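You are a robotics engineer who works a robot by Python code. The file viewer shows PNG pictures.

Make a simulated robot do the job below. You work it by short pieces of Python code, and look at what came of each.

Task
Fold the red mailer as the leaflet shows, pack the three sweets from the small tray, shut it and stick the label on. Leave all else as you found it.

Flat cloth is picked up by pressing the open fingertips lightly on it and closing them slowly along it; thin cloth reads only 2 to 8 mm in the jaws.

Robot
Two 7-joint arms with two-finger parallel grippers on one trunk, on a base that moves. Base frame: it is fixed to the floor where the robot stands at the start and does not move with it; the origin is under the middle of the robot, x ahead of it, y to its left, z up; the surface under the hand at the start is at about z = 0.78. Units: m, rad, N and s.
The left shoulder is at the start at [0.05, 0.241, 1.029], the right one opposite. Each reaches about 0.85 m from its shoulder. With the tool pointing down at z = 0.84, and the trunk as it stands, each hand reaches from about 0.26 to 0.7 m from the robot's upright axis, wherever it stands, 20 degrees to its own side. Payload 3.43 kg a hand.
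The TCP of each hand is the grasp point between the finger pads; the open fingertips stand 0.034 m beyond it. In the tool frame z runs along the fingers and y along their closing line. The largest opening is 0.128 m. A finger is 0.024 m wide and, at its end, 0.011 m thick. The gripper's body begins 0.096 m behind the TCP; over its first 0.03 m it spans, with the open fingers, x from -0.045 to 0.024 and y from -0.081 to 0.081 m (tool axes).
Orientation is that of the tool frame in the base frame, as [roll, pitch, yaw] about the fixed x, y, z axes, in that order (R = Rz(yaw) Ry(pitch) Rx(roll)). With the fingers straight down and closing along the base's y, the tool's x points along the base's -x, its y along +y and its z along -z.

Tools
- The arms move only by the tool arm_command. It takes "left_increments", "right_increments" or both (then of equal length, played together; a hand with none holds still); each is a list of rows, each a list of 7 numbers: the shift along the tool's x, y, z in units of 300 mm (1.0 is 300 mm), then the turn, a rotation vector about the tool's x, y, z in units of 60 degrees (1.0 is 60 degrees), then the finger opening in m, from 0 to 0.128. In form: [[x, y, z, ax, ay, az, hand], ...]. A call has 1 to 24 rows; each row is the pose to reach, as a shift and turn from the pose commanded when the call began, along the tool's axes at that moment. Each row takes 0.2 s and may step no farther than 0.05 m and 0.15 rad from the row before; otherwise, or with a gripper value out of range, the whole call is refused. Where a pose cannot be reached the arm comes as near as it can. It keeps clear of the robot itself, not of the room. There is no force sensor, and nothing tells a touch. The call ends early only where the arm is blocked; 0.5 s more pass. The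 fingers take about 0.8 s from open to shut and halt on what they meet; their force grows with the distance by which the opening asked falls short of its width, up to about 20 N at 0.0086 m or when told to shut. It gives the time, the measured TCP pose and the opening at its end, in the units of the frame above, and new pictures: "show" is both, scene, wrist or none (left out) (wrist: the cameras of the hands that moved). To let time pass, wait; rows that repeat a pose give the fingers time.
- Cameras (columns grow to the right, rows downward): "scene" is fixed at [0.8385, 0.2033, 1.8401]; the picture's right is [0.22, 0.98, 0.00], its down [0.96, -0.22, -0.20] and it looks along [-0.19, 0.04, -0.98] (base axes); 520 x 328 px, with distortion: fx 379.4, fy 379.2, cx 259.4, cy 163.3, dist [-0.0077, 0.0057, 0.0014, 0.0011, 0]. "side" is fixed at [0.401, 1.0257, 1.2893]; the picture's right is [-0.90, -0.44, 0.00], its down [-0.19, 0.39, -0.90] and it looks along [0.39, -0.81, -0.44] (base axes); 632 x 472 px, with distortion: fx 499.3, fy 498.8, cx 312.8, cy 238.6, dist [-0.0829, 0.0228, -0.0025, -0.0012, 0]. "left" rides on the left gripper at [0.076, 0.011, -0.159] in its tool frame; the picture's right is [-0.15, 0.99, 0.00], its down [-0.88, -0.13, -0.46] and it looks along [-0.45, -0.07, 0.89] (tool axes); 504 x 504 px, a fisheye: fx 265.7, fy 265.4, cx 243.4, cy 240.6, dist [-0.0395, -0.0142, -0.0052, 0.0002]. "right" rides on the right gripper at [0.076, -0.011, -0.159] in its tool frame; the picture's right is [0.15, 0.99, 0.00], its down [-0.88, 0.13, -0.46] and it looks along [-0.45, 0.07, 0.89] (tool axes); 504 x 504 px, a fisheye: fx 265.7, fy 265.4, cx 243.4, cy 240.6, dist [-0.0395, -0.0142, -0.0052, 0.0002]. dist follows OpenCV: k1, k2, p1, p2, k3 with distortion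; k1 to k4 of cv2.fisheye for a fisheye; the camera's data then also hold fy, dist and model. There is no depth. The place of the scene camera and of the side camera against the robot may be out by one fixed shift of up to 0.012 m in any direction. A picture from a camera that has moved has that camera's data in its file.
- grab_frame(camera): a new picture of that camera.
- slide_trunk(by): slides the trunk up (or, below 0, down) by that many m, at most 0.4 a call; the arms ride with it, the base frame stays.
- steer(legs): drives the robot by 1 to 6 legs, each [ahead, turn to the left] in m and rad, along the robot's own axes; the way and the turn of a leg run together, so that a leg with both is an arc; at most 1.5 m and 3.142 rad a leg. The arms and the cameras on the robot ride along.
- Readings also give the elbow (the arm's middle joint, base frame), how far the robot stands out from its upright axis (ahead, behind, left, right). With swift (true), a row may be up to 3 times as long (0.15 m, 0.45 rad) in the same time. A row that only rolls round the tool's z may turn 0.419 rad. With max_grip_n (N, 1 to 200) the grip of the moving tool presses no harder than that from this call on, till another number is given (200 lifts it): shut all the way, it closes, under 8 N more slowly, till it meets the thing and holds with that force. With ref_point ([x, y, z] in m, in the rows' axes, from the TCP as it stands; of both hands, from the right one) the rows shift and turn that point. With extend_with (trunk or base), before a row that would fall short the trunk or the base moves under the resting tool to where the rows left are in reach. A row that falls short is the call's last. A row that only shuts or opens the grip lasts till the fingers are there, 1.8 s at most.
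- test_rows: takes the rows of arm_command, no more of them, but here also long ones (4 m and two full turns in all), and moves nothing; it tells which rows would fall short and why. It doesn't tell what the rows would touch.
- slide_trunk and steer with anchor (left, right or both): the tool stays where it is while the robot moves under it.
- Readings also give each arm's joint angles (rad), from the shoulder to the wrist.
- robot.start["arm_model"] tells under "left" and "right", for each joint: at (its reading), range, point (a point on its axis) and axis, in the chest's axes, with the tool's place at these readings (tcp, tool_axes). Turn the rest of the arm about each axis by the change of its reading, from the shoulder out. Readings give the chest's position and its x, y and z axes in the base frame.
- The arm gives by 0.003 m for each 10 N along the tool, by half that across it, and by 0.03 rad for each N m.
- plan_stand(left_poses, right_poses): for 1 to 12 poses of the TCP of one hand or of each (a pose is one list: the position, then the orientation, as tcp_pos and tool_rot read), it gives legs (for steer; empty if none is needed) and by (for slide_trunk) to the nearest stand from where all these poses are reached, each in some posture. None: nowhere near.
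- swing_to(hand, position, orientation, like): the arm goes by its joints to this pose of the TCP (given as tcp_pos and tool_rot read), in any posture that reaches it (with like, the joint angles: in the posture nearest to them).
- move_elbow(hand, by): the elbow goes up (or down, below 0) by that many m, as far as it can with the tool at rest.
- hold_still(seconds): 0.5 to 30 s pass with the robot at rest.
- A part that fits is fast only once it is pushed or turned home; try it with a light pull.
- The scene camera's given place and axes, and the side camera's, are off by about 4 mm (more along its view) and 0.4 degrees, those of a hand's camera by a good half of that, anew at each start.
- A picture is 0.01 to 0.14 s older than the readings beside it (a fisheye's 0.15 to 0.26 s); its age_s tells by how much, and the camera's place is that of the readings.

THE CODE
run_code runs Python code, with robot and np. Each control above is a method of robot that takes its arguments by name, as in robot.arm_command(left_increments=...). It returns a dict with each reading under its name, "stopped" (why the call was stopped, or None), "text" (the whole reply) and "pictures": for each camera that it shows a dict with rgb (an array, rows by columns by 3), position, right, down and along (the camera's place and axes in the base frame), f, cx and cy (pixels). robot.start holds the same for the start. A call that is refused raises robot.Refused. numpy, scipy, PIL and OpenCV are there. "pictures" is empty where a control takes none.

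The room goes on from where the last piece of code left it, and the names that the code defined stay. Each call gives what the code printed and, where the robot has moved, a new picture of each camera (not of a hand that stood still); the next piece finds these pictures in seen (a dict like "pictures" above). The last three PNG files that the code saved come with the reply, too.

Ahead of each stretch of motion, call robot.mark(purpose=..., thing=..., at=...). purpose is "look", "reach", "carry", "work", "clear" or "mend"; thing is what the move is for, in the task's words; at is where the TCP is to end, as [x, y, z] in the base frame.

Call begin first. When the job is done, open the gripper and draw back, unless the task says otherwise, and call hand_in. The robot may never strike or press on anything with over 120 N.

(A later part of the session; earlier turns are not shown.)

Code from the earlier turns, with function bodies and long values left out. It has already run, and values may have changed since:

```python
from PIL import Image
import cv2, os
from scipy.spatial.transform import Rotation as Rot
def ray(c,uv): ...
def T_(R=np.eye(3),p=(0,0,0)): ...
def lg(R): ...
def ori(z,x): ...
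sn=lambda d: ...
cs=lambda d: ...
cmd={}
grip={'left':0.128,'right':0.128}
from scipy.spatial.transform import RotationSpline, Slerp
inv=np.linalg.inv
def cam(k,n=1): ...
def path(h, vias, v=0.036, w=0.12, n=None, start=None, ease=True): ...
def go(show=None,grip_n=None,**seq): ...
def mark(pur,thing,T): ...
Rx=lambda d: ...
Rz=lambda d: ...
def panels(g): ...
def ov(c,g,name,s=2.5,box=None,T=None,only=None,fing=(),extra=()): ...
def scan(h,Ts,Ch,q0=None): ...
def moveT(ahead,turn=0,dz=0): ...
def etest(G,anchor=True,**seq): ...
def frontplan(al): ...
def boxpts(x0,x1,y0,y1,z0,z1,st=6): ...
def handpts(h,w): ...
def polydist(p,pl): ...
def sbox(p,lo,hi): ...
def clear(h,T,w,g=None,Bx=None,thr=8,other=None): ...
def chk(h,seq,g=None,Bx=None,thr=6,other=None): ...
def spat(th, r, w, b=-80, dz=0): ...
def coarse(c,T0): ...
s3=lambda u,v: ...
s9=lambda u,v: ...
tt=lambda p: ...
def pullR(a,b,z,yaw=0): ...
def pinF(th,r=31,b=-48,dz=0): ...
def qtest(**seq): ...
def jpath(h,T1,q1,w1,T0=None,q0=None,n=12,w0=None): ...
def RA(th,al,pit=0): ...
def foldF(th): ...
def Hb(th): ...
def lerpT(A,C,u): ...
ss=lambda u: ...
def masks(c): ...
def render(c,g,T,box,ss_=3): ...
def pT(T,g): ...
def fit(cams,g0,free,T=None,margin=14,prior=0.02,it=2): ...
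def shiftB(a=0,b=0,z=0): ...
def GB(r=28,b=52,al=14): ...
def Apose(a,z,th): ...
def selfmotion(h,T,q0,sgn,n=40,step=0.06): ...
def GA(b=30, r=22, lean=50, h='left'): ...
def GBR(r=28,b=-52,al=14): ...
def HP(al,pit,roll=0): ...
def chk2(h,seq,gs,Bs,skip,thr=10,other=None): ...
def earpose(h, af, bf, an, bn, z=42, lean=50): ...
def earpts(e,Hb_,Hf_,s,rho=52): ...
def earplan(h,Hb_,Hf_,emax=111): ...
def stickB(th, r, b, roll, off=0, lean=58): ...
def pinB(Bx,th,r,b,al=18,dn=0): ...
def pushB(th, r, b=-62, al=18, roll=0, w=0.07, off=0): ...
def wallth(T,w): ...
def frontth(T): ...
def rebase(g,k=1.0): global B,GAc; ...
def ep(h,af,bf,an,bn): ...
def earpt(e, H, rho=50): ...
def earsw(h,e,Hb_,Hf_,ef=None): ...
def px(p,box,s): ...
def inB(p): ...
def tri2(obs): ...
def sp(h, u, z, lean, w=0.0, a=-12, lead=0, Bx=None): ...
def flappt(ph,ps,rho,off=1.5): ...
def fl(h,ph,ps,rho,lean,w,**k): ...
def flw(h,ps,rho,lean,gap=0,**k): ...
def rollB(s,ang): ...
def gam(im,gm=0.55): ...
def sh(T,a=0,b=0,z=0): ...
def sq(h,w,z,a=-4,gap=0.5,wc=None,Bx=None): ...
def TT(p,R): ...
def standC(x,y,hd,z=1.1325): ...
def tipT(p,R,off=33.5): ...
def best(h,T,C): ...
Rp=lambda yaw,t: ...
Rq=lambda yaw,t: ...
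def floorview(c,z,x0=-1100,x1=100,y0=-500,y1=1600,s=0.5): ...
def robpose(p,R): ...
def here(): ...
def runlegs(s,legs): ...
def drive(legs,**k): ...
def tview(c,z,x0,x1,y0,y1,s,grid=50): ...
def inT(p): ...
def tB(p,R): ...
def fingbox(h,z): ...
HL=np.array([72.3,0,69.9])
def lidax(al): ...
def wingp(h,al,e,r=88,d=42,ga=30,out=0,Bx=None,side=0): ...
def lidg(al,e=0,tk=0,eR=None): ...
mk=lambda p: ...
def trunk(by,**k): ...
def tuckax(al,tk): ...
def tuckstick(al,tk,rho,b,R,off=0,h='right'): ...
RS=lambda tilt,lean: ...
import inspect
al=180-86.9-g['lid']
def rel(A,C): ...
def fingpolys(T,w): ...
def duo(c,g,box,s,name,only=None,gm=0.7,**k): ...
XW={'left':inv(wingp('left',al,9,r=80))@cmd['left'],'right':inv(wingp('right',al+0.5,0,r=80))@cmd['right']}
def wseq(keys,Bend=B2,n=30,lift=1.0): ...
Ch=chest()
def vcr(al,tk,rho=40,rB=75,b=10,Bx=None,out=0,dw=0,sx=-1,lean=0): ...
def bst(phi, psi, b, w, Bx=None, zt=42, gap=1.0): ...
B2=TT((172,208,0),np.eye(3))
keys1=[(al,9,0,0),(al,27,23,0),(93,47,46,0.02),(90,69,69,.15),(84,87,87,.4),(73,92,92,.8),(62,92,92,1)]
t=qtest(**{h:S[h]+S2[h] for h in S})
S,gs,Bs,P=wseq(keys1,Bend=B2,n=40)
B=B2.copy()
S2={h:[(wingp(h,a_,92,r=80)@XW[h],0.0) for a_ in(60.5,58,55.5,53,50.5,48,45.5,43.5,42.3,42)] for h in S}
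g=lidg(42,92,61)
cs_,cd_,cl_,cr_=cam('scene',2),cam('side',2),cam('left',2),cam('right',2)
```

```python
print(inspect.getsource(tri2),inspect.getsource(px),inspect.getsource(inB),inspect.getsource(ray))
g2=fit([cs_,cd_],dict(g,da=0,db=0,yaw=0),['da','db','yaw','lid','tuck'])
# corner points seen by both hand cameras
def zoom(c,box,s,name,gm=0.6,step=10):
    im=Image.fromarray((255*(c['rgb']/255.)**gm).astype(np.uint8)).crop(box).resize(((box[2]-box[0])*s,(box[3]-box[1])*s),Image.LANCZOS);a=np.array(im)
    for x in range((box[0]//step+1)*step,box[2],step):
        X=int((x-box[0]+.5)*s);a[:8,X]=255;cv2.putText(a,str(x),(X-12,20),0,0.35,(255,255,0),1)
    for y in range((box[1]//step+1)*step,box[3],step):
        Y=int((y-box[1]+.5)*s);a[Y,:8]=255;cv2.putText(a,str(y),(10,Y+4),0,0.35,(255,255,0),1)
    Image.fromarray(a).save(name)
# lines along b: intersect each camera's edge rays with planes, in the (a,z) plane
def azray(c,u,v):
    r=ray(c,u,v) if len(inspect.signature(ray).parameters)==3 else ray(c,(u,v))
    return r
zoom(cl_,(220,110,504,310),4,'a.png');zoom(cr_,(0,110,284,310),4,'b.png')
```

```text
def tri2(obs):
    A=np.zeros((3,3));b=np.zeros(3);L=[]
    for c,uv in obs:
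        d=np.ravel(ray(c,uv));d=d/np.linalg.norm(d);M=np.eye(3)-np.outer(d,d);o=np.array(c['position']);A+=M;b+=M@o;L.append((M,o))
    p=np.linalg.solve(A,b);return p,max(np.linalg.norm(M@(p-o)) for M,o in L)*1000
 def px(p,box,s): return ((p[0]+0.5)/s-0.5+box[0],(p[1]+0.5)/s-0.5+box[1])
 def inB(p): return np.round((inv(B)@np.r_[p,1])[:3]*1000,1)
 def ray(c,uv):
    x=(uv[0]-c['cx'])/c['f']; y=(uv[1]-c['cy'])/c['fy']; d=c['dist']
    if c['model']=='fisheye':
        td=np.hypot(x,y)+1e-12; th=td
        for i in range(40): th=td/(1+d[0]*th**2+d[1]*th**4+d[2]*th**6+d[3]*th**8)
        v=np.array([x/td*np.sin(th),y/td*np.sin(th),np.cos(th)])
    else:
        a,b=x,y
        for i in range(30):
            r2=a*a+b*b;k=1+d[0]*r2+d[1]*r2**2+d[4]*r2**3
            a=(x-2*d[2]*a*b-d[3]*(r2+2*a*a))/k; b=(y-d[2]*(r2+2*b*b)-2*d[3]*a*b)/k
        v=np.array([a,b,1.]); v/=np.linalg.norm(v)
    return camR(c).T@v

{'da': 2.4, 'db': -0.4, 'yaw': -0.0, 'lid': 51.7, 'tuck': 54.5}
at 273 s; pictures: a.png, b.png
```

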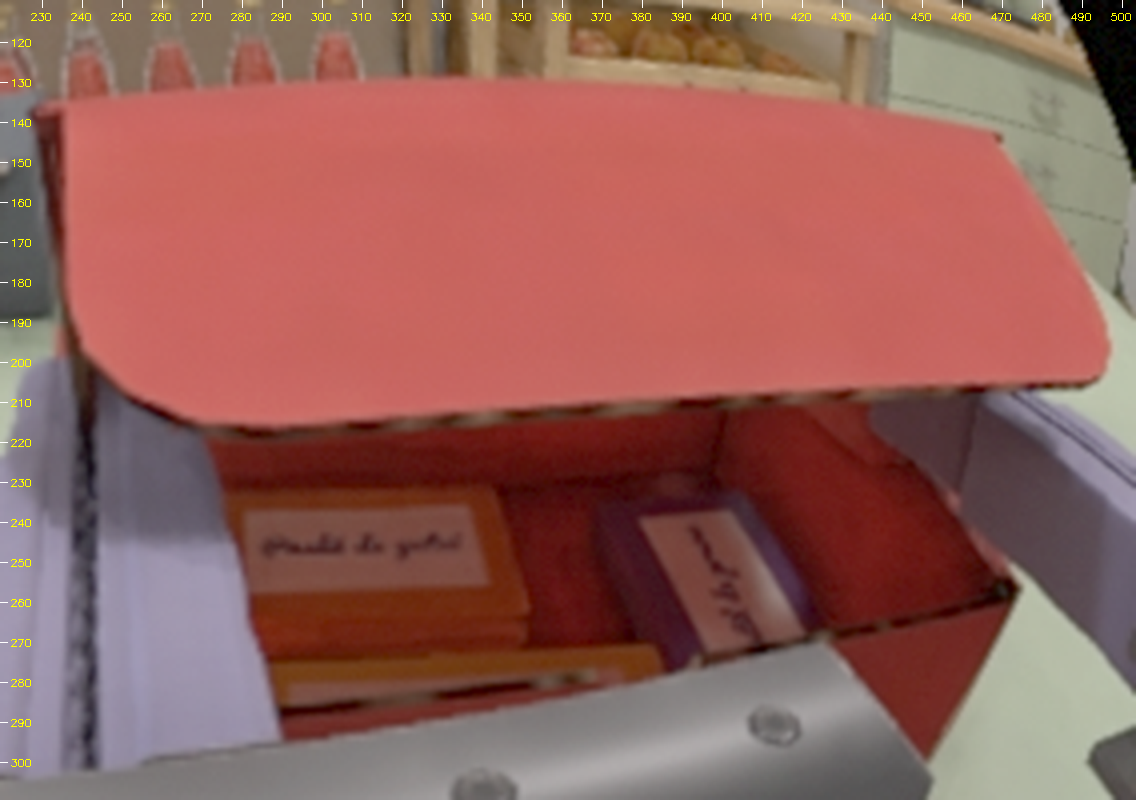

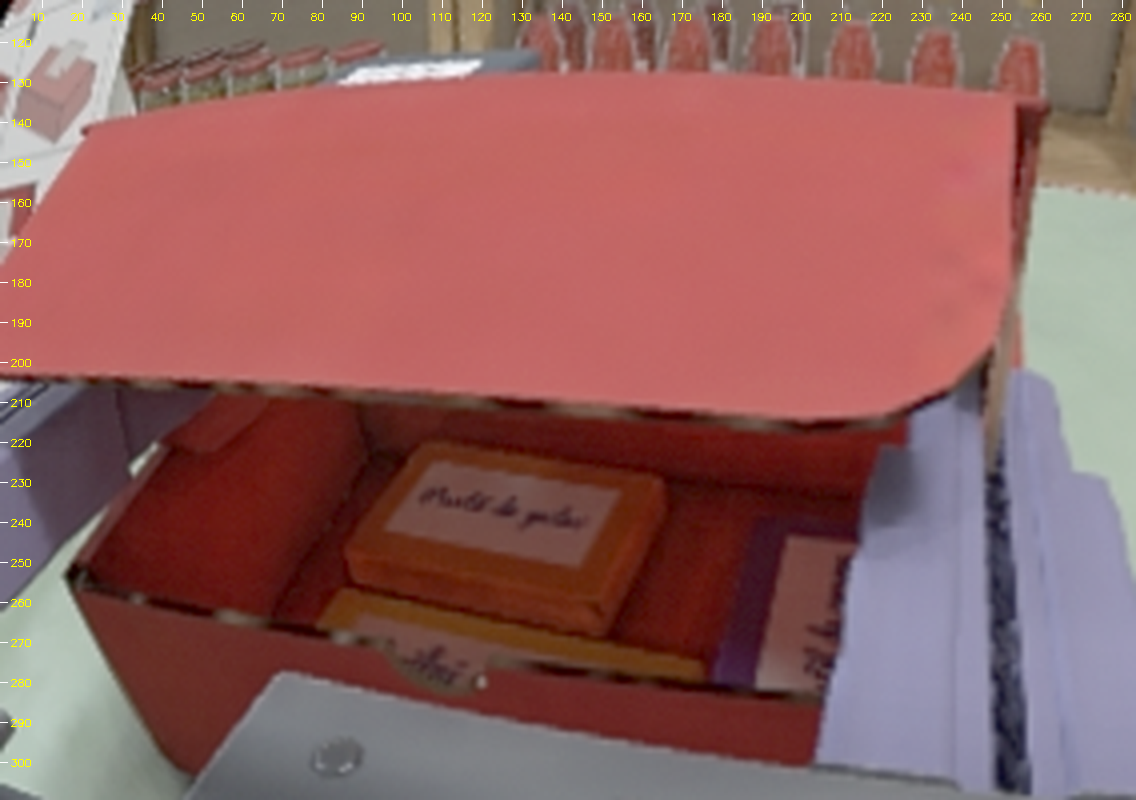

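```python
bl=(220,110);br=(0,110)
def t3(pl,pr): 
    p,e=tri2([(cl_,px(pl,bl,4)),(cr_,px(pr,br,4))]);return inB(p),round(e,1)
print('lid corner L',t3((38,110),(83,131)))
print('lid corner R',t3((1002,138),(1048,108)))
print('notch L',t3((616,675),(383,645)))
print('notch R',t3((700,660),(490,666)))
print('model corner',tuckax(42,61)[0],'tip',tuckax(42,61)[0]+64*tuckax(42,61)[1])
# rays in the (a,z) plane
def az(c,uv):
    o=inB(c['position']);d=B[:3,:3].T@ray(c,uv);return o,d
for nm,c,box,pts in(('tip',cl_,bl,[(300,430),(600,411),(1050,385)]),('tip',cr_,br,[(60,380),(500,402),(800,423)]),('front',cl_,bl,[(320,706),(560,682),(850,630),(990,597)]),('front',cr_,br,[(95,591),(300,632),(600,675),(790,692)]),('corner',cl_,bl,[(100,99),(500,76),(950,126)]),('corner',cr_,br,[(130,120),(600,72),(980,96)])):
    for p in pts:
        o,d=az(c,px(p,box,4));A={'tip':-88,'front':-68,'corner':-26}[nm];k=(A-o[0])/d[0];print(nm,np.round(o+k*d,1),'slope',round(d[2]/d[0],2))
ov(cs_,g2,'c.png',s=6,box=(100,100,240,210),T=pT(B,g2))
```

```text
lid corner L (array([-30.3,  94.5, 161.9]), np.float64(0.1))
lid corner R (array([-30.1, -96.6, 162.5]), np.float64(0.2))
notch L (array([-72.3,   8.1,  76.2]), np.float64(0.3))
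notch R (array([-69.1, -11.8,  72.2]), np.float64(0.3))
model corner [-27.28140661   0.         159.56350125] tip [-87.79459545   0.         138.72713937]
tip [-88.   65.9 140. ] slope -0.68
tip [-88.   30.3 139.7] slope -0.68
tip [-88.  -57.3 140.6] slope -0.67
tip [-88.   49.  140.3] slope -0.7
tip [-88.  -33.3 140.8] slope -0.7
tip [-88.  -69.1 141.3] slope -0.69
front [-68.  59.  72.] slope -1.15
front [-68.   16.2  70.9] slope -1.16
front [-68.  -49.4  72.4] slope -1.15
front [-68.  -94.7  73.7] slope -1.14
front [-68.   94.4  71.2] slope -1.18
front [-68.   31.1  71.3] slope -1.18
front [-68.  -32.3  72.1] slope -1.17
front [-68.  -65.6  73.3] slope -1.16
corner [-26.   85.4 161.5] slope -0.27
corner [-26.   22.8 162.3] slope -0.27
corner [-26.  -81.8 161.3] slope -0.27
corner [-26.   82.  160.9] slope -0.3
corner [-26.  -26.6 162.5] slope -0.29
corner [-26.  -86.5 162.2] slope -0.29
at 273 s; pictures: c.png
```

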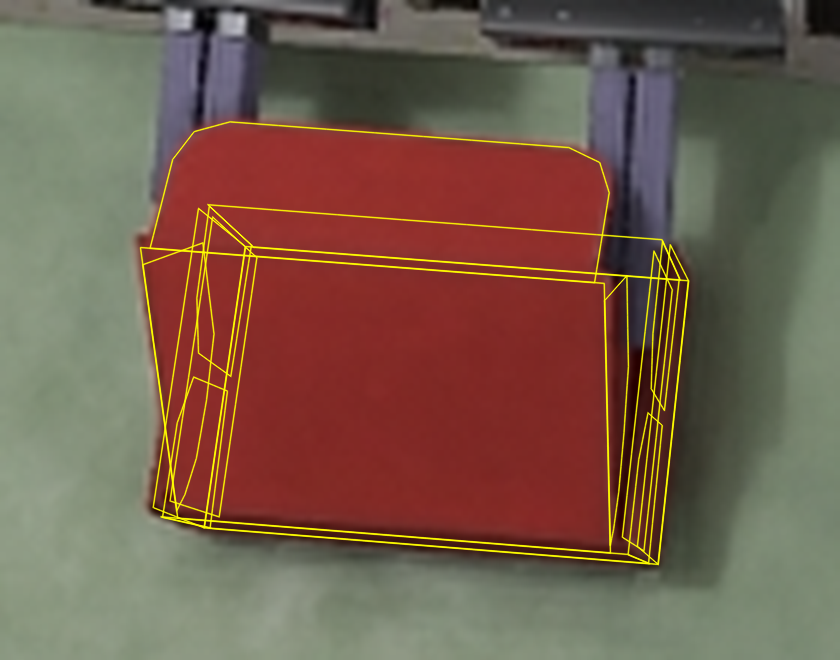

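```python
LL=137
src=inspect.getsource(panels).replace('rect(137,271,-96,96)','rect(137,137+LL,-96,96)').replace("hinge((271,0,z),(0,-1,0),G('tuck')),tuck)","hinge((137+LL,0,z),(0,-1,0),G('tuck')),[(x+LL-134,y) for x,y in tuck])")
exec(src)
def tuckax(al,tk):
    rh,nh=lidax(al);t=cs(tk)*rh+sn(tk)*nh;no=sn(tk)*rh-cs(tk)*nh;return HL+LL*rh,t,no
g=lidg(42,92,62)
L0=cmd['left'].copy()
def off(T,x=0,y=0,z=0): return T@T_(np.eye(3),np.array([x,y,z])/1000)
V0=vcr(42,62,rho=38,rB=116,b=0,out=14)
print(V0[1],np.round((inv(B)@V0[0])[:3,:3],2))
Ra=B[:3,:3].T@L0[:3,:3];Rb=B[:3,:3].T@V0[0][:3,:3]
sl=lambda u:Slerp([0,1],Rot.from_matrix([Ra,Rb]))(u).as_matrix()
vL=[(off(L0,z=-20),0.016),(off(L0,z=-42),0.018),(tB((-66,128,122),sl(.12)),0.022),(tB((-62,140,165),sl(.35)),0.035),(tB((-50,100,208),sl(.65)),0.05),(tB((-42,35,200),sl(.92)),V0[1]),V0]
sL=path('left',vL,start=(L0,0.016))
print(qtest(left=sL))
chk('left',sL,lidg(42,88,62,92),thr=10,other=(cmd['right'],0.003))
o=scan('left',[T for T,w in sL],Ch)
for q,e,P_ in o[::2]: print(np.round(q,2),round(e,4),tt((Ch@np.r_[P_[3],1])[:3]),tt((Ch@np.r_[P_[5],1])[:3]))
```

```text
0.052848327467477876 [[ 0.   -1.   -0.03]
 [-1.   -0.   -0.  ]
 [ 0.    0.03 -1.  ]]
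left hand would fall short: row 4, 5, 6, 7, 8, 9, 10, 11, 12, 13, 14 (row 4: joint 4 at its end (1 is at the shoulder); short by 0.006 m and 0.017 rad; another posture of the arm reaches the last pose; with extend_with the robot looks for a place from which the rows are in reach)
0 f+/wL:7.6 f-/wL:3.7 body/hand:18.3
1 f-/wL:9.7 body/hand:21.5
21 f-/lid:10
[ 2.04 -0.06 -2.42  2.31 -2.64  1.8   2.71] 0.0 [-33. 438. 398.] [-127.  295.  151.]
[ 2.14 -0.01 -2.43  2.45 -2.65  1.76  2.69] 0.0 [-45. 453. 423.] [-148.  320.  174.]
[ 2.2   0.25 -2.38  2.51 -2.71  1.56  2.36] 0.0199 [-60. 533. 437.] [-132.  348.  212.]
[ 2.28  0.63 -2.24  2.51 -2.55  1.21  1.81] 0.0235 [-109.  639.  430.] [-105.  382.  275.]
[ 2.42  0.84 -2.22  2.51 -2.26  0.97  1.33] 0.0 [-162.  690.  427.] [-98. 416. 322.]
[ 2.56  0.8  -2.22  2.31 -1.73  0.83  0.77] 0.0 [-180.  681.  453.] [-59. 416. 379.]
[ 2.53  0.68 -2.14  2.06 -1.29  0.9   0.27] 0.0 [-162.  652.  471.] [-13. 395. 428.]
[ 2.44  0.55 -2.05  1.83 -1.08  1.07 -0.04] 0.0 [-130.  617.  473.] [ 30. 363. 451.]
[ 2.35  0.4  -1.99  1.61 -0.96  1.24 -0.26] 0.0 [-100.  573.  470.] [ 69. 324. 463.]
[ 2.27  0.23 -1.96  1.37 -0.89  1.4  -0.43] 0.0 [-76. 523. 462.] [102. 281. 468.]
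[ 2.19  0.06 -1.96  1.15 -0.87  1.52 -0.57] 0.0 [-57. 471. 444.] [128. 234. 453.]
at 273 s; pictures: scene, side
```

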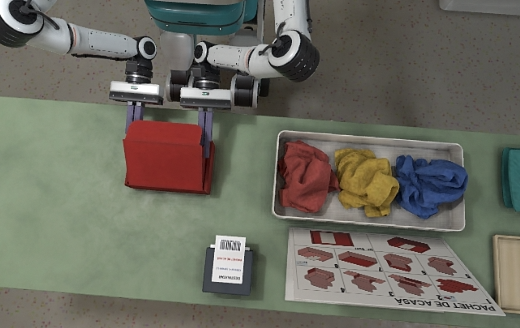

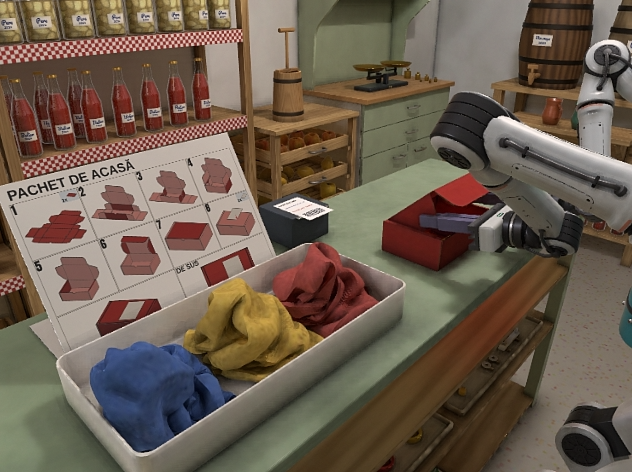

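```python
def RL(pit,roll,yaw=0): return Rz(yaw)@ori((cs(pit),0,-sn(pit)),(sn(pit)*cs(roll),-sn(roll),cs(pit)*cs(roll)))
print(np.round(np.degrees(lg(RL(12,0).T@Ra)),1),inB((L0@np.array([0,0,.0335,1]))[:3]),inB((off(L0,z=-38)@np.array([0,0,.0335,1]))[:3]))
vL=[(off(L0,z=-20),0.014),(off(L0,z=-38),0.014),(tB((-50,122,113),RL(16,4,7)),0.014),(tB((-25,146,135),RL(32,20,8)),0.02),(tB((-15,135,190),RL(55,50,5)),0.035),(tB((-28,85,208),RL(75,75)),0.048),(tB((-38,25,192),RL(88,88)),V0[1]),V0]
sL=path('left',vL,start=(L0,0.014))
print(qtest(left=sL))
chk('left',sL,lidg(42,88,62,92),thr=12,other=(cmd['right'],0.003))
o=scan('left',[T for T,w in sL],Ch)
for q,e,P_ in o[::2]: print(np.round(q,2),round(e,4),tt((Ch@np.r_[P_[3],1])[:3]),tt((Ch@np.r_[P_[5],1])[:3]))
```

```text
[ 1.9  0.9 -2.1] [-12.5  96.6  94.8] [-49.8  95.3 102.2]
every row is in reach
0 f+/wL:6.7 f-/wL:2.6 body/hand:18.3
1 f+/wL:6.1 f-/wL:8.3 body/hand:22.1
2 f+/tuck:10.3 f+/wL:4.1
3 f+/tuck:8.6 f+/wL:10.6
4 f+/tuck:10
23 f-/lid:10
[ 2.04 -0.06 -2.42  2.31 -2.64  1.8   2.71] 0.0 [-33. 438. 398.] [-127.  295.  151.]
[ 2.13 -0.03 -2.37  2.39 -2.5   1.76  2.66] 0.0 [-45. 447. 423.] [-138.  299.  179.]
[ 2.13  0.23 -2.24  2.41 -2.48  1.67  2.27] 0.0 [-48. 525. 421.] [-118.  312.  221.]
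[ 2.25  0.36 -2.2   2.35 -2.3   1.43  1.95] 0.0 [-76. 563. 447.] [-86. 322. 267.]
[ 2.36  0.44 -2.18  2.28 -2.08  1.24  1.56] 0.0 [-105.  587.  467.] [-60. 332. 315.]
[ 2.45  0.48 -2.16  2.14 -1.79  1.12  1.09] 0.0 [-125.  598.  480.] [-31. 336. 366.]
[ 2.45  0.46 -2.11  1.97 -1.5   1.15  0.63] 0.0 [-125.  592.  484.] [  1. 330. 409.]
[ 2.41  0.45 -2.04  1.81 -1.32  1.22  0.26] 0.0 [-116.  588.  478.] [ 29. 327. 438.]
[ 2.35  0.39 -1.97  1.65 -1.18  1.32 -0.04] 0.0 [-100.  569.  472.] [ 54. 312. 459.]
[ 2.29  0.3  -1.93  1.48 -1.09  1.43 -0.27] 0.0 [-83. 542. 464.] [ 80. 289. 470.]
[ 2.21  0.17 -1.89  1.29 -1.01  1.53 -0.44] 0.0 [-63. 503. 450.] [107. 256. 468.]
[ 2.13  0.04 -1.87  1.1  -0.97  1.6  -0.56] 0.0 [-48. 464. 431.] [131. 223. 453.]
at 273 s; pictures: scene, side
```

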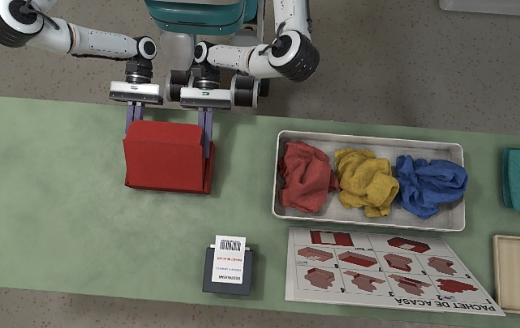

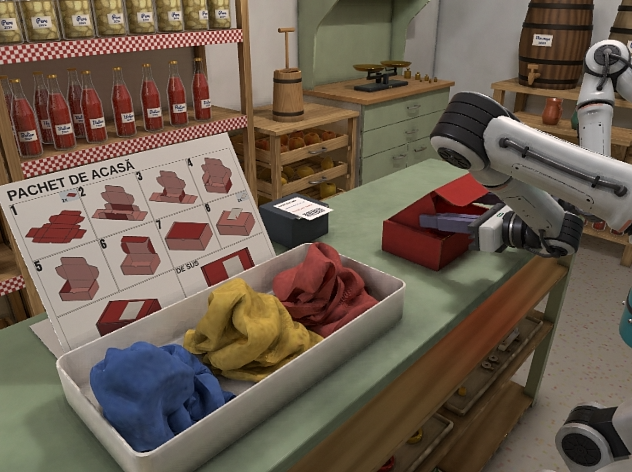

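```python
vL=[(off(L0,z=-22),0.018),(off(L0,z=-46),0.018),(tB((-57,122,114),RL(17,4,8)),0.016),(tB((-27,150,135),RL(32,20,8)),0.02),(tB((-15,138,190),RL(55,50,5)),0.035),(tB((-28,85,208),RL(75,75)),0.048),(tB((-38,25,192),RL(88,88)),V0[1]),V0]
sL=path('left',vL,start=(L0,0.018))
t=qtest(left=sL);print(t,len(sL))
chk('left',sL,lidg(42,88,62,92),thr=10,other=(cmd['right'],0.003))
if 'every' in t:
    mark('clear','left wing of the mailer lid',L0)
    go(left=[(L0,0.018)])
    mark('reach','front edge of the mailer lid and its tuck flap',V0[0])
    go(left=sL)
    cs_,cd_,cl_,cr_=cam('scene',2),cam('side',2),cam('left',2),cam('right',2)
    g=lidg(42,88,62,92)
    ov(cl_,g,'a.png',s=2,fing=('left',));ov(cr_,g,'b.png',s=2,fing=('right','left'))
    duo(cd_,g,(360,140,520,290),5,'c.png',fing=('left',))
```

```text
every row is in reach 24
0 f+/wL:8.6 f-/wL:4.7 body/hand:18.4
1 body/hand:19.6
23 f-/lid:10
left tcp [-44.2  94.4  98.7] err [ 1.1 -1.1 -2.6] rot [-0.1 -0.   0.3] w 0.0179 q [ 1.85  0.17 -2.29  2.25 -2.86  1.83  2.41] elb [-187.  297.  342.]
left tcp [-37.3   0.  195.4] err [ 0.8  0.  -1.4] rot [0.2 0.1 0.1] w 0.052 q [ 2.06 -0.01 -1.84  1.03 -0.99  1.62 -0.59] elb [-207.  239.  412.]
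at 279 s; pictures: scene, left, side, a.png, b.png, c.png
```

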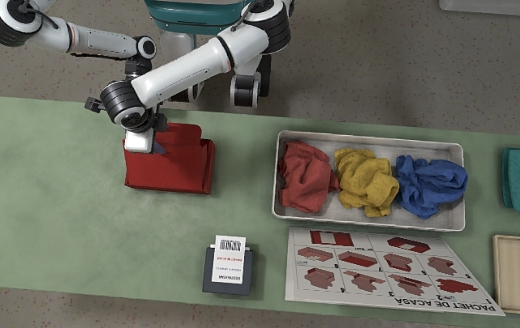

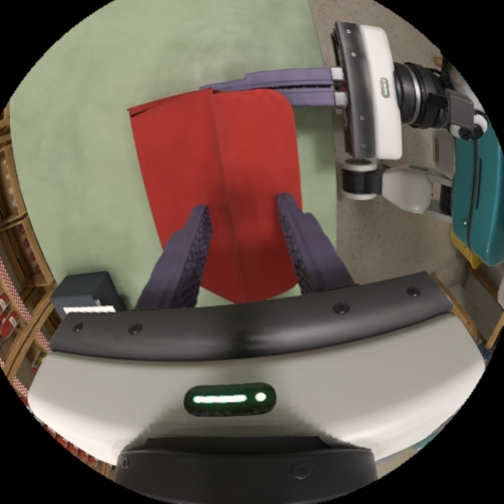

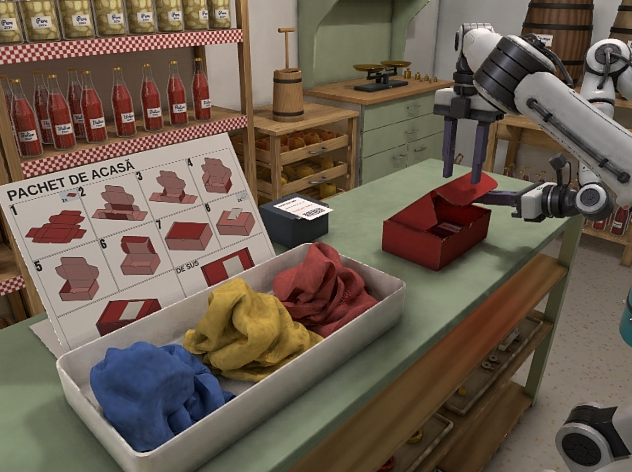

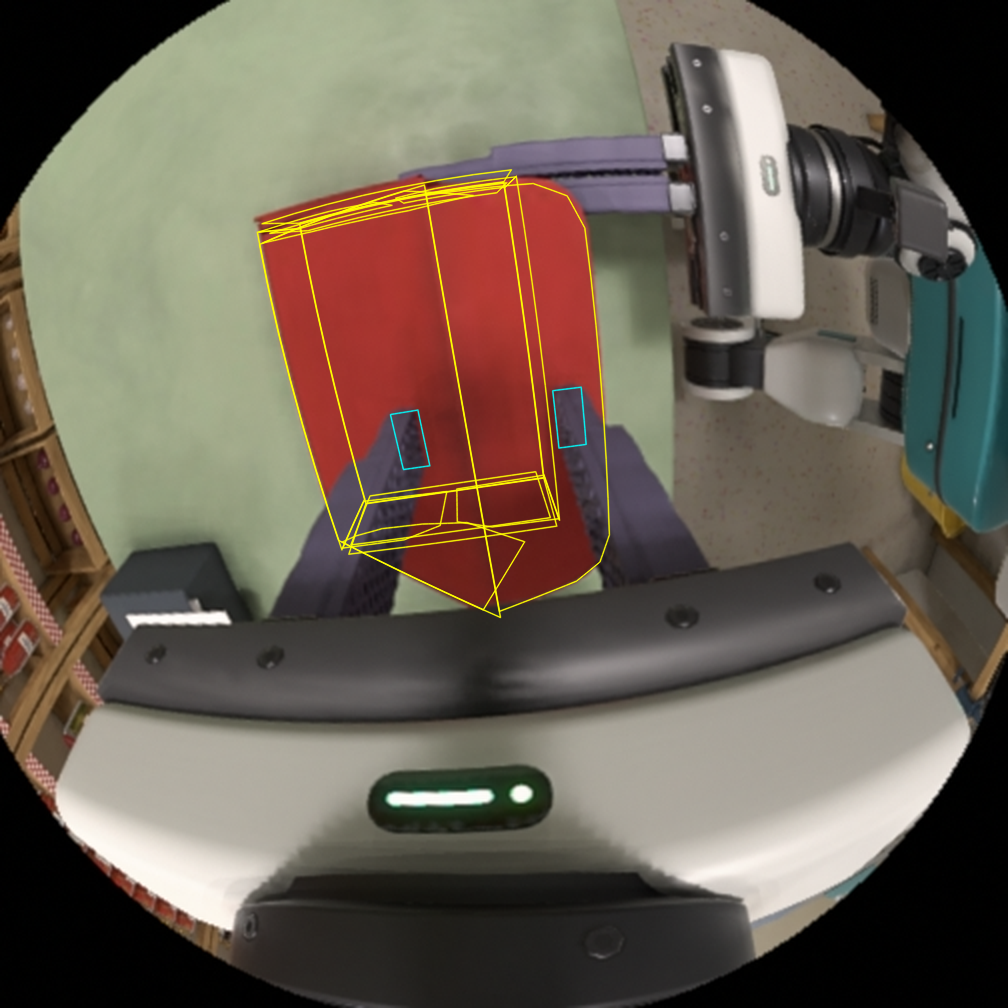

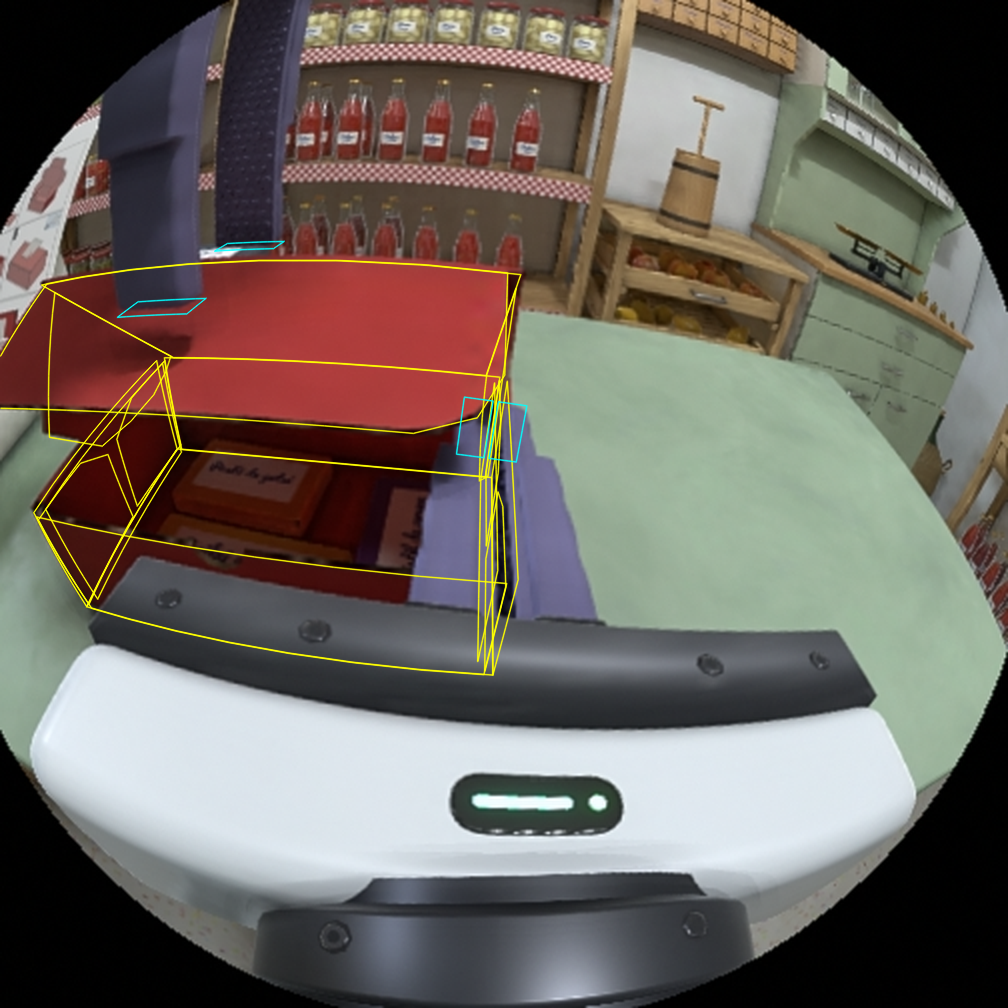

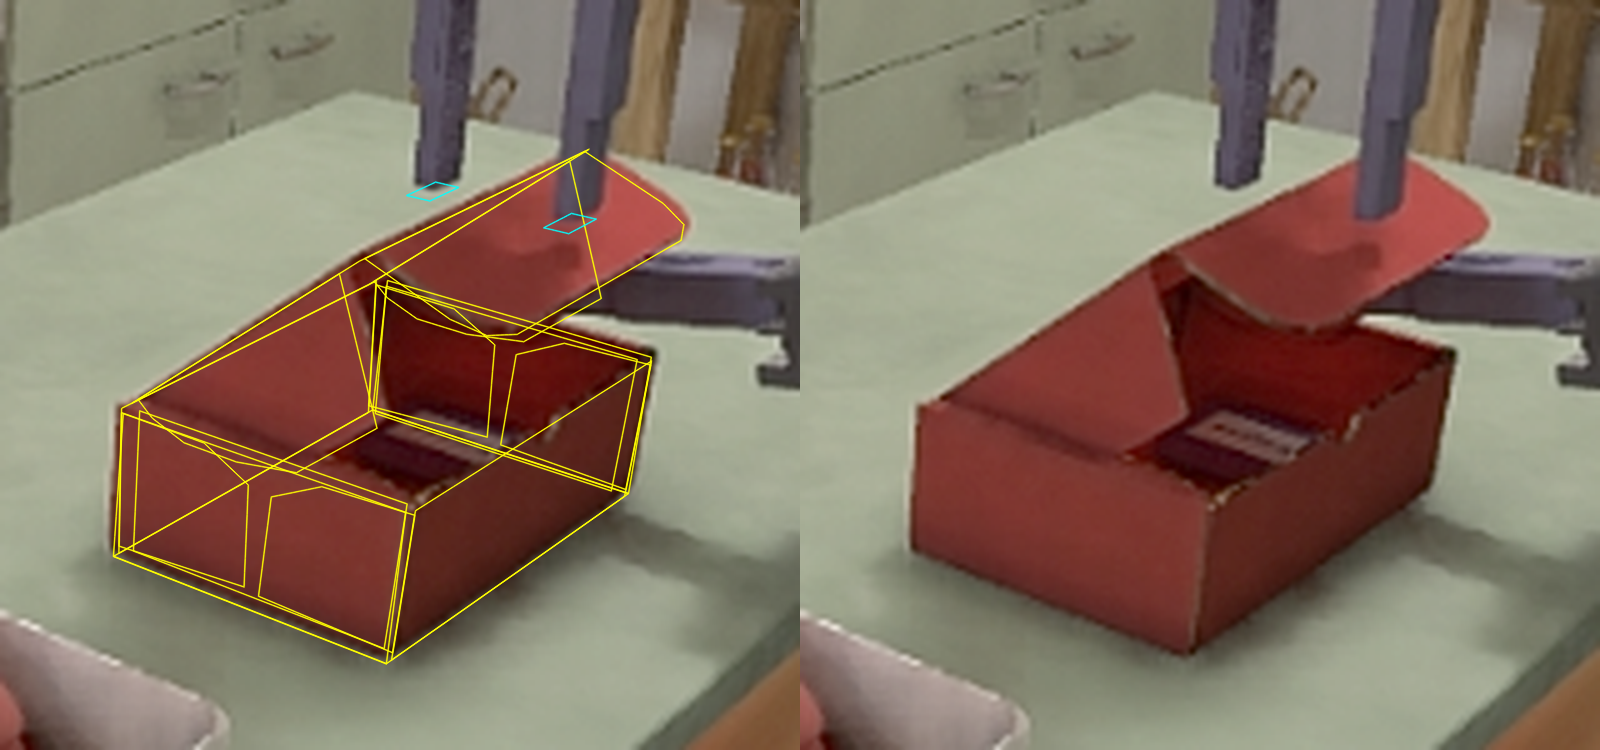

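```python
def vc(a_,t_,rho=38,rB=116,**k): return vcr(a_,t_,rho=rho,rB=rB,b=0,**k)
s1=path('left',[vc(42,62,out=2),vc(42,69)],v=0.008,w=0.06)
print(len(s1),qtest(left=s1))
R0_=cmd['right'].copy()
BS=bst(8,10,-4,0.09,gap=0.5);print(inB((BS[0]@np.array([0,0,.0335,1]))[:3]))
def RR(pit,yaw=0,psi=0): return Rz(yaw)@Rx(psi)@ori((cs(pit),0,-sn(pit)),(sn(pit),0,cs(pit)))
Rbs=B[:3,:3].T@BS[0][:3,:3];print(np.round(np.degrees(lg(RR(82,0,10).T@Rbs)),1))
vR=[(off(R0_,z=-22),0.018),(off(R0_,z=-46),0.018),(tB((-57,-122,113),RR(17,-5)),0.016),(tB((-22,-158,125),RR(32,-2,3)),0.016),(tB((50,-160,128),RR(55,0,12)),0.03),(tB((100,-100,118),RR(72,0,14)),0.06),(tB((104,-25,85),RR(79,0,12)),0.09),(sh(BS[0],a=9,z=8),0.09),BS]
sR=path('right',vR,start=(R0_,0.018));n=len(sR);print(n,qtest(right=sR))
# left continues once the right fingers are out from under the tuck
k0=7;uu=np.clip((np.arange(1,n+1)-k0)/(n-k0-6),0,1);uu=uu*uu*(3-2*uu)
AT=[(42-4*u,69+17*u) for u in uu];sL=[vc(a_,t_) for a_,t_ in AT]
gs=[lidg(a_,88,t_) for a_,t_ in AT]
chk('right',sR,gs,thr=10,other=sL)
o=scan('right',[T for T,w in sR],Ch)
for q,e,P_ in o[::2]: print(np.round(q,2),round(e,4),tt((Ch@np.r_[P_[3],1])[:3]),tt((Ch@np.r_[P_[5],1])[:3]))
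```

```text
4 every row is in reach
[90.5 -4.  42. ]
[ 0.1 -0.1 -1.4]
17 right hand would fall short: row 4, 5, 17 (row 4: joint 4 at its end (1 is at the shoulder); short by 0.023 m and 0.087 rad; the last pose is in reach with the trunk moved by 0.05 m; with extend_with the robot looks for a place from which the rows are in reach)
0 f+/wR:3.3
2 f-/tuck:9.8
16 f+/back:0.6 f+/lid:0.6 f-/back:0.6 f-/lid:0.6 body/hand:15.8
[ 2.06  0.07 -2.51  2.41 -2.77  1.79  2.71] 0.0 [-32. -21. 401.] [-129.  119.  153.]
[ 2.14  0.14 -2.44  2.51 -2.65  1.76  2.66] 0.0005 [-46. -44. 424.] [-144.  111.  186.]
[ 2.12  0.67 -2.25  2.51 -2.64  1.47  2.14] 0.0008 [ -93. -194.  392.] [-104.   67.  244.]
[ 2.24  0.85 -2.21  2.32 -2.29  1.08  1.78] 0.0 [-138. -236.  396.] [-39.  30. 297.]
[ 2.27  0.81 -2.21  1.97 -1.75  0.86  1.31] 0.0 [-132. -225.  406.] [ 50.   4. 338.]
[ 2.11  0.57 -2.1   1.49 -1.25  0.96  0.87] 0.0 [ -77. -165.  401.] [151.  27. 362.]
[ 1.98  0.33 -2.02  1.12 -1.08  1.13  0.71] 0.0 [-36. -96. 382.] [207.  80. 362.]
[ 1.89  0.15 -2.01  0.92 -1.04  1.2   0.68] 0.0 [-18. -41. 361.] [226. 133. 340.]
[ 1.83  0.09 -2.03  0.9  -1.05  1.19  0.68] 0.0 [-12. -23. 343.] [226. 157. 305.]
at 279 s; pictures: scene, side
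```

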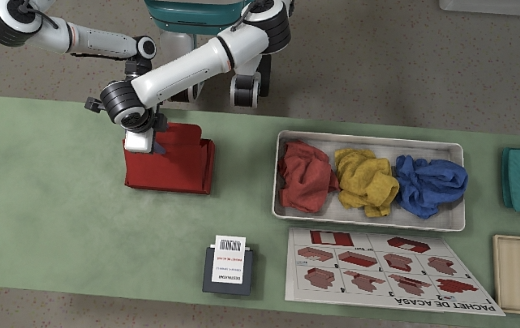

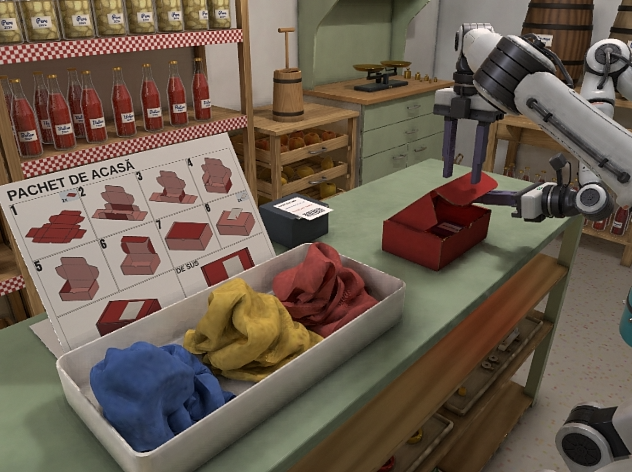

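```python
BS=bst(6,10,-4,0.09,gap=0.5)
vR=[(off(R0_,z=-22),0.018),(off(R0_,z=-43),0.018),(tB((-54,-124,108),RR(17,-9)),0.016),(tB((-15,-160,112),RR(30,-10,0)),0.016),(tB((55,-165,118),RR(53,-4,8)),0.03),(tB((100,-105,114),RR(72,0,14)),0.06),(tB((103,-28,84),RR(80,0,12)),0.09),(sh(BS[0],a=9,z=8),0.09),BS]
sR=path('right',vR,start=(R0_,0.018),v=0.028,w=0.1);n=len(sR)
k0=7;uu=np.clip((np.arange(1,n+1)-k0)/(n-k0-5),0,1);uu=uu*uu*(3-2*uu)
AT=[(42-5*u,69+21*u) for u in uu];sL=[vc(a_,t_) for a_,t_ in AT]
print(n,qtest(right=sR,left=sL))
gs=[lidg(a_,88,t_) for a_,t_ in AT]
chk('right',sR,gs,thr=10,other=sL)
o=scan('right',[T for T,w in sR],Ch)
for (q,e,P_),(T,w) in zip(o,sR): print(np.round(q,2),round(e,4),inB((T@np.array([0,0,.0335,1]))[:3]))
```

```text
22 every row is in reach
0 f+/wR:3.3
1 f+/wR:6.6
3 f-/tuck:9.8 f-/wR:8.2
9 body/hand:24.3
21 f+/back:0.7 f+/lid:0.8 f-/back:0.6 f-/lid:0.6
[ 2.06  0.07 -2.52  2.4  -2.78  1.77  2.7 ] 0.0 [-32.5 -94.2  95.9]
[ 2.06  0.04 -2.5   2.45 -2.74  1.83  2.74] 0.0 [-52.8 -93.7  99.7]
[ 2.07  0.05 -2.46  2.47 -2.67  1.84  2.73] 0.0 [-58.2 -98.3 103. ]
[ 2.1   0.1  -2.42  2.47 -2.59  1.8   2.68] 0.0 [ -56.2 -113.7  106.2]
[ 2.11  0.22 -2.37  2.48 -2.57  1.76  2.57] 0.0 [ -51.5 -129.7  108.7]
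[ 2.07  0.45 -2.27  2.46 -2.59  1.67  2.33] 0.0 [ -37.2 -145.2  110.3]
[ 2.1   0.57 -2.22  2.4  -2.51  1.52  2.17] 0.0 [ -18.7 -158.1  111.7]
[ 2.14  0.66 -2.2   2.34 -2.41  1.36  2.03] 0.0 [  -3.4 -164.   113.3]
[ 2.18  0.73 -2.19  2.25 -2.29  1.2   1.88] 0.0 [  12.8 -168.2  115.6]
[ 2.21  0.76 -2.18  2.14 -2.12  1.07  1.7 ] 0.0 [  29.4 -170.2  117.6]
[ 2.21  0.75 -2.17  2.   -1.93  0.98  1.51] 0.0 [  45.6 -168.4  118.5]
[ 2.18  0.72 -2.15  1.86 -1.72  0.94  1.3 ] 0.0 [  60.7 -161.6  117.4]
[ 2.13  0.66 -2.11  1.69 -1.52  0.94  1.11] 0.0 [  75.8 -147.5  116.1]
[ 2.07  0.58 -2.05  1.51 -1.35  0.99  0.93] 0.0 [  89.  -129.3  115. ]
[ 2.01  0.5  -2.    1.33 -1.22  1.07  0.79] 0.0 [  98.1 -110.6  114.2]
[ 1.97  0.42 -1.97  1.2  -1.16  1.13  0.73] 0.0 [103.2 -92.2 112. ]
[ 1.94  0.33 -1.96  1.1  -1.13  1.17  0.71] 0.0 [104.9 -68.9 104.7]
[ 1.91  0.25 -1.95  1.01 -1.11  1.21  0.7 ] 0.0 [104.5 -46.2  94.8]
[ 1.87  0.18 -1.95  0.93 -1.09  1.24  0.68] 0.0 [103.1 -28.7  84.5]
[ 1.84  0.11 -1.95  0.84 -1.08  1.27  0.66] 0.0 [101.3 -15.6  70.6]
[ 1.8   0.05 -1.95  0.76 -1.07  1.29  0.62] 0.0 [99.2 -5.8 54.4]
[ 1.79  0.08 -1.96  0.83 -1.08  1.27  0.66] 0.0 [89.4 -4.  42. ]
at 279 s; pictures: scene, side
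```

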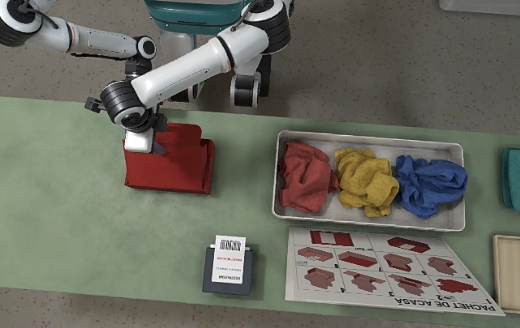

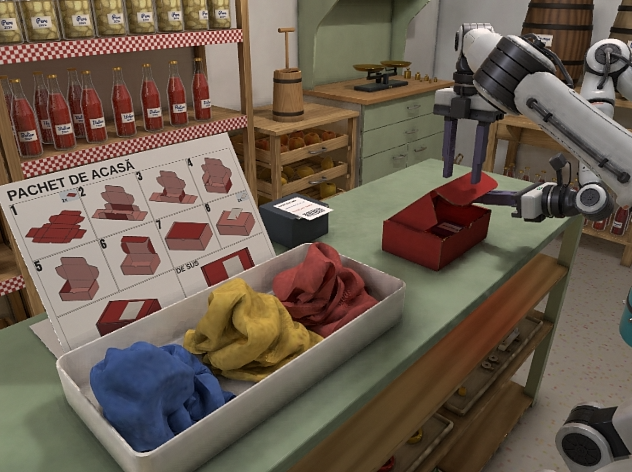

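```python
from scipy.optimize import brentq
def vq(a_,t_,w,rB=116,**k):
    rho=brentq(lambda r:vcr(a_,t_,rho=r,rB=rB)[1]-w,10,70);return (vcr(a_,t_,rho=rho,rB=rB,b=0,**k)[0],w)
W0=grip['left']
s1=path('left',[vq(42,62,W0,out=2),vq(42,69,W0)],v=0.006,w=0.05)
mark('work','hold the lid and push its tuck flap down',s1[-1][0])
go(left=s1)
mark('clear','right wing of the mailer lid',R0_)
go(right=[(R0_,0.018)])
cs_,cd_,cl_,cr_=cam('scene',2),cam('side',2),cam('left',2),cam('right',2)
g=lidg(42,88,69)
ov(cl_,g,'a.png',s=3,box=(100,60,400,330),fing=('left',));ov(cr_,g,'b.png',s=3,box=(0,90,330,350),fing=('right','left'))
duo(cd_,g,(360,140,520,290),5,'c.png',fing=('left',))
```

```text
left tcp [-41.6  -0.2 181.6] err [ 0.1 -0.2  1.4] rot [-0.1 -0.1  0.2] w 0.0523 q [ 2.09  0.05 -1.86  1.22 -1.06  1.49 -0.48] elb [-215.  254.  418.]
right tcp [-47.  -93.7  99.7] err [0.9 0.3 0.5] rot [0.  0.3 0. ] w 0.0182 q [ 2.    0.18 -2.48  2.35 -2.86  1.73  2.58] elb [-196. -263.  384.]
at 282 s; pictures: scene, right, left, side, a.png, b.png, c.png
```

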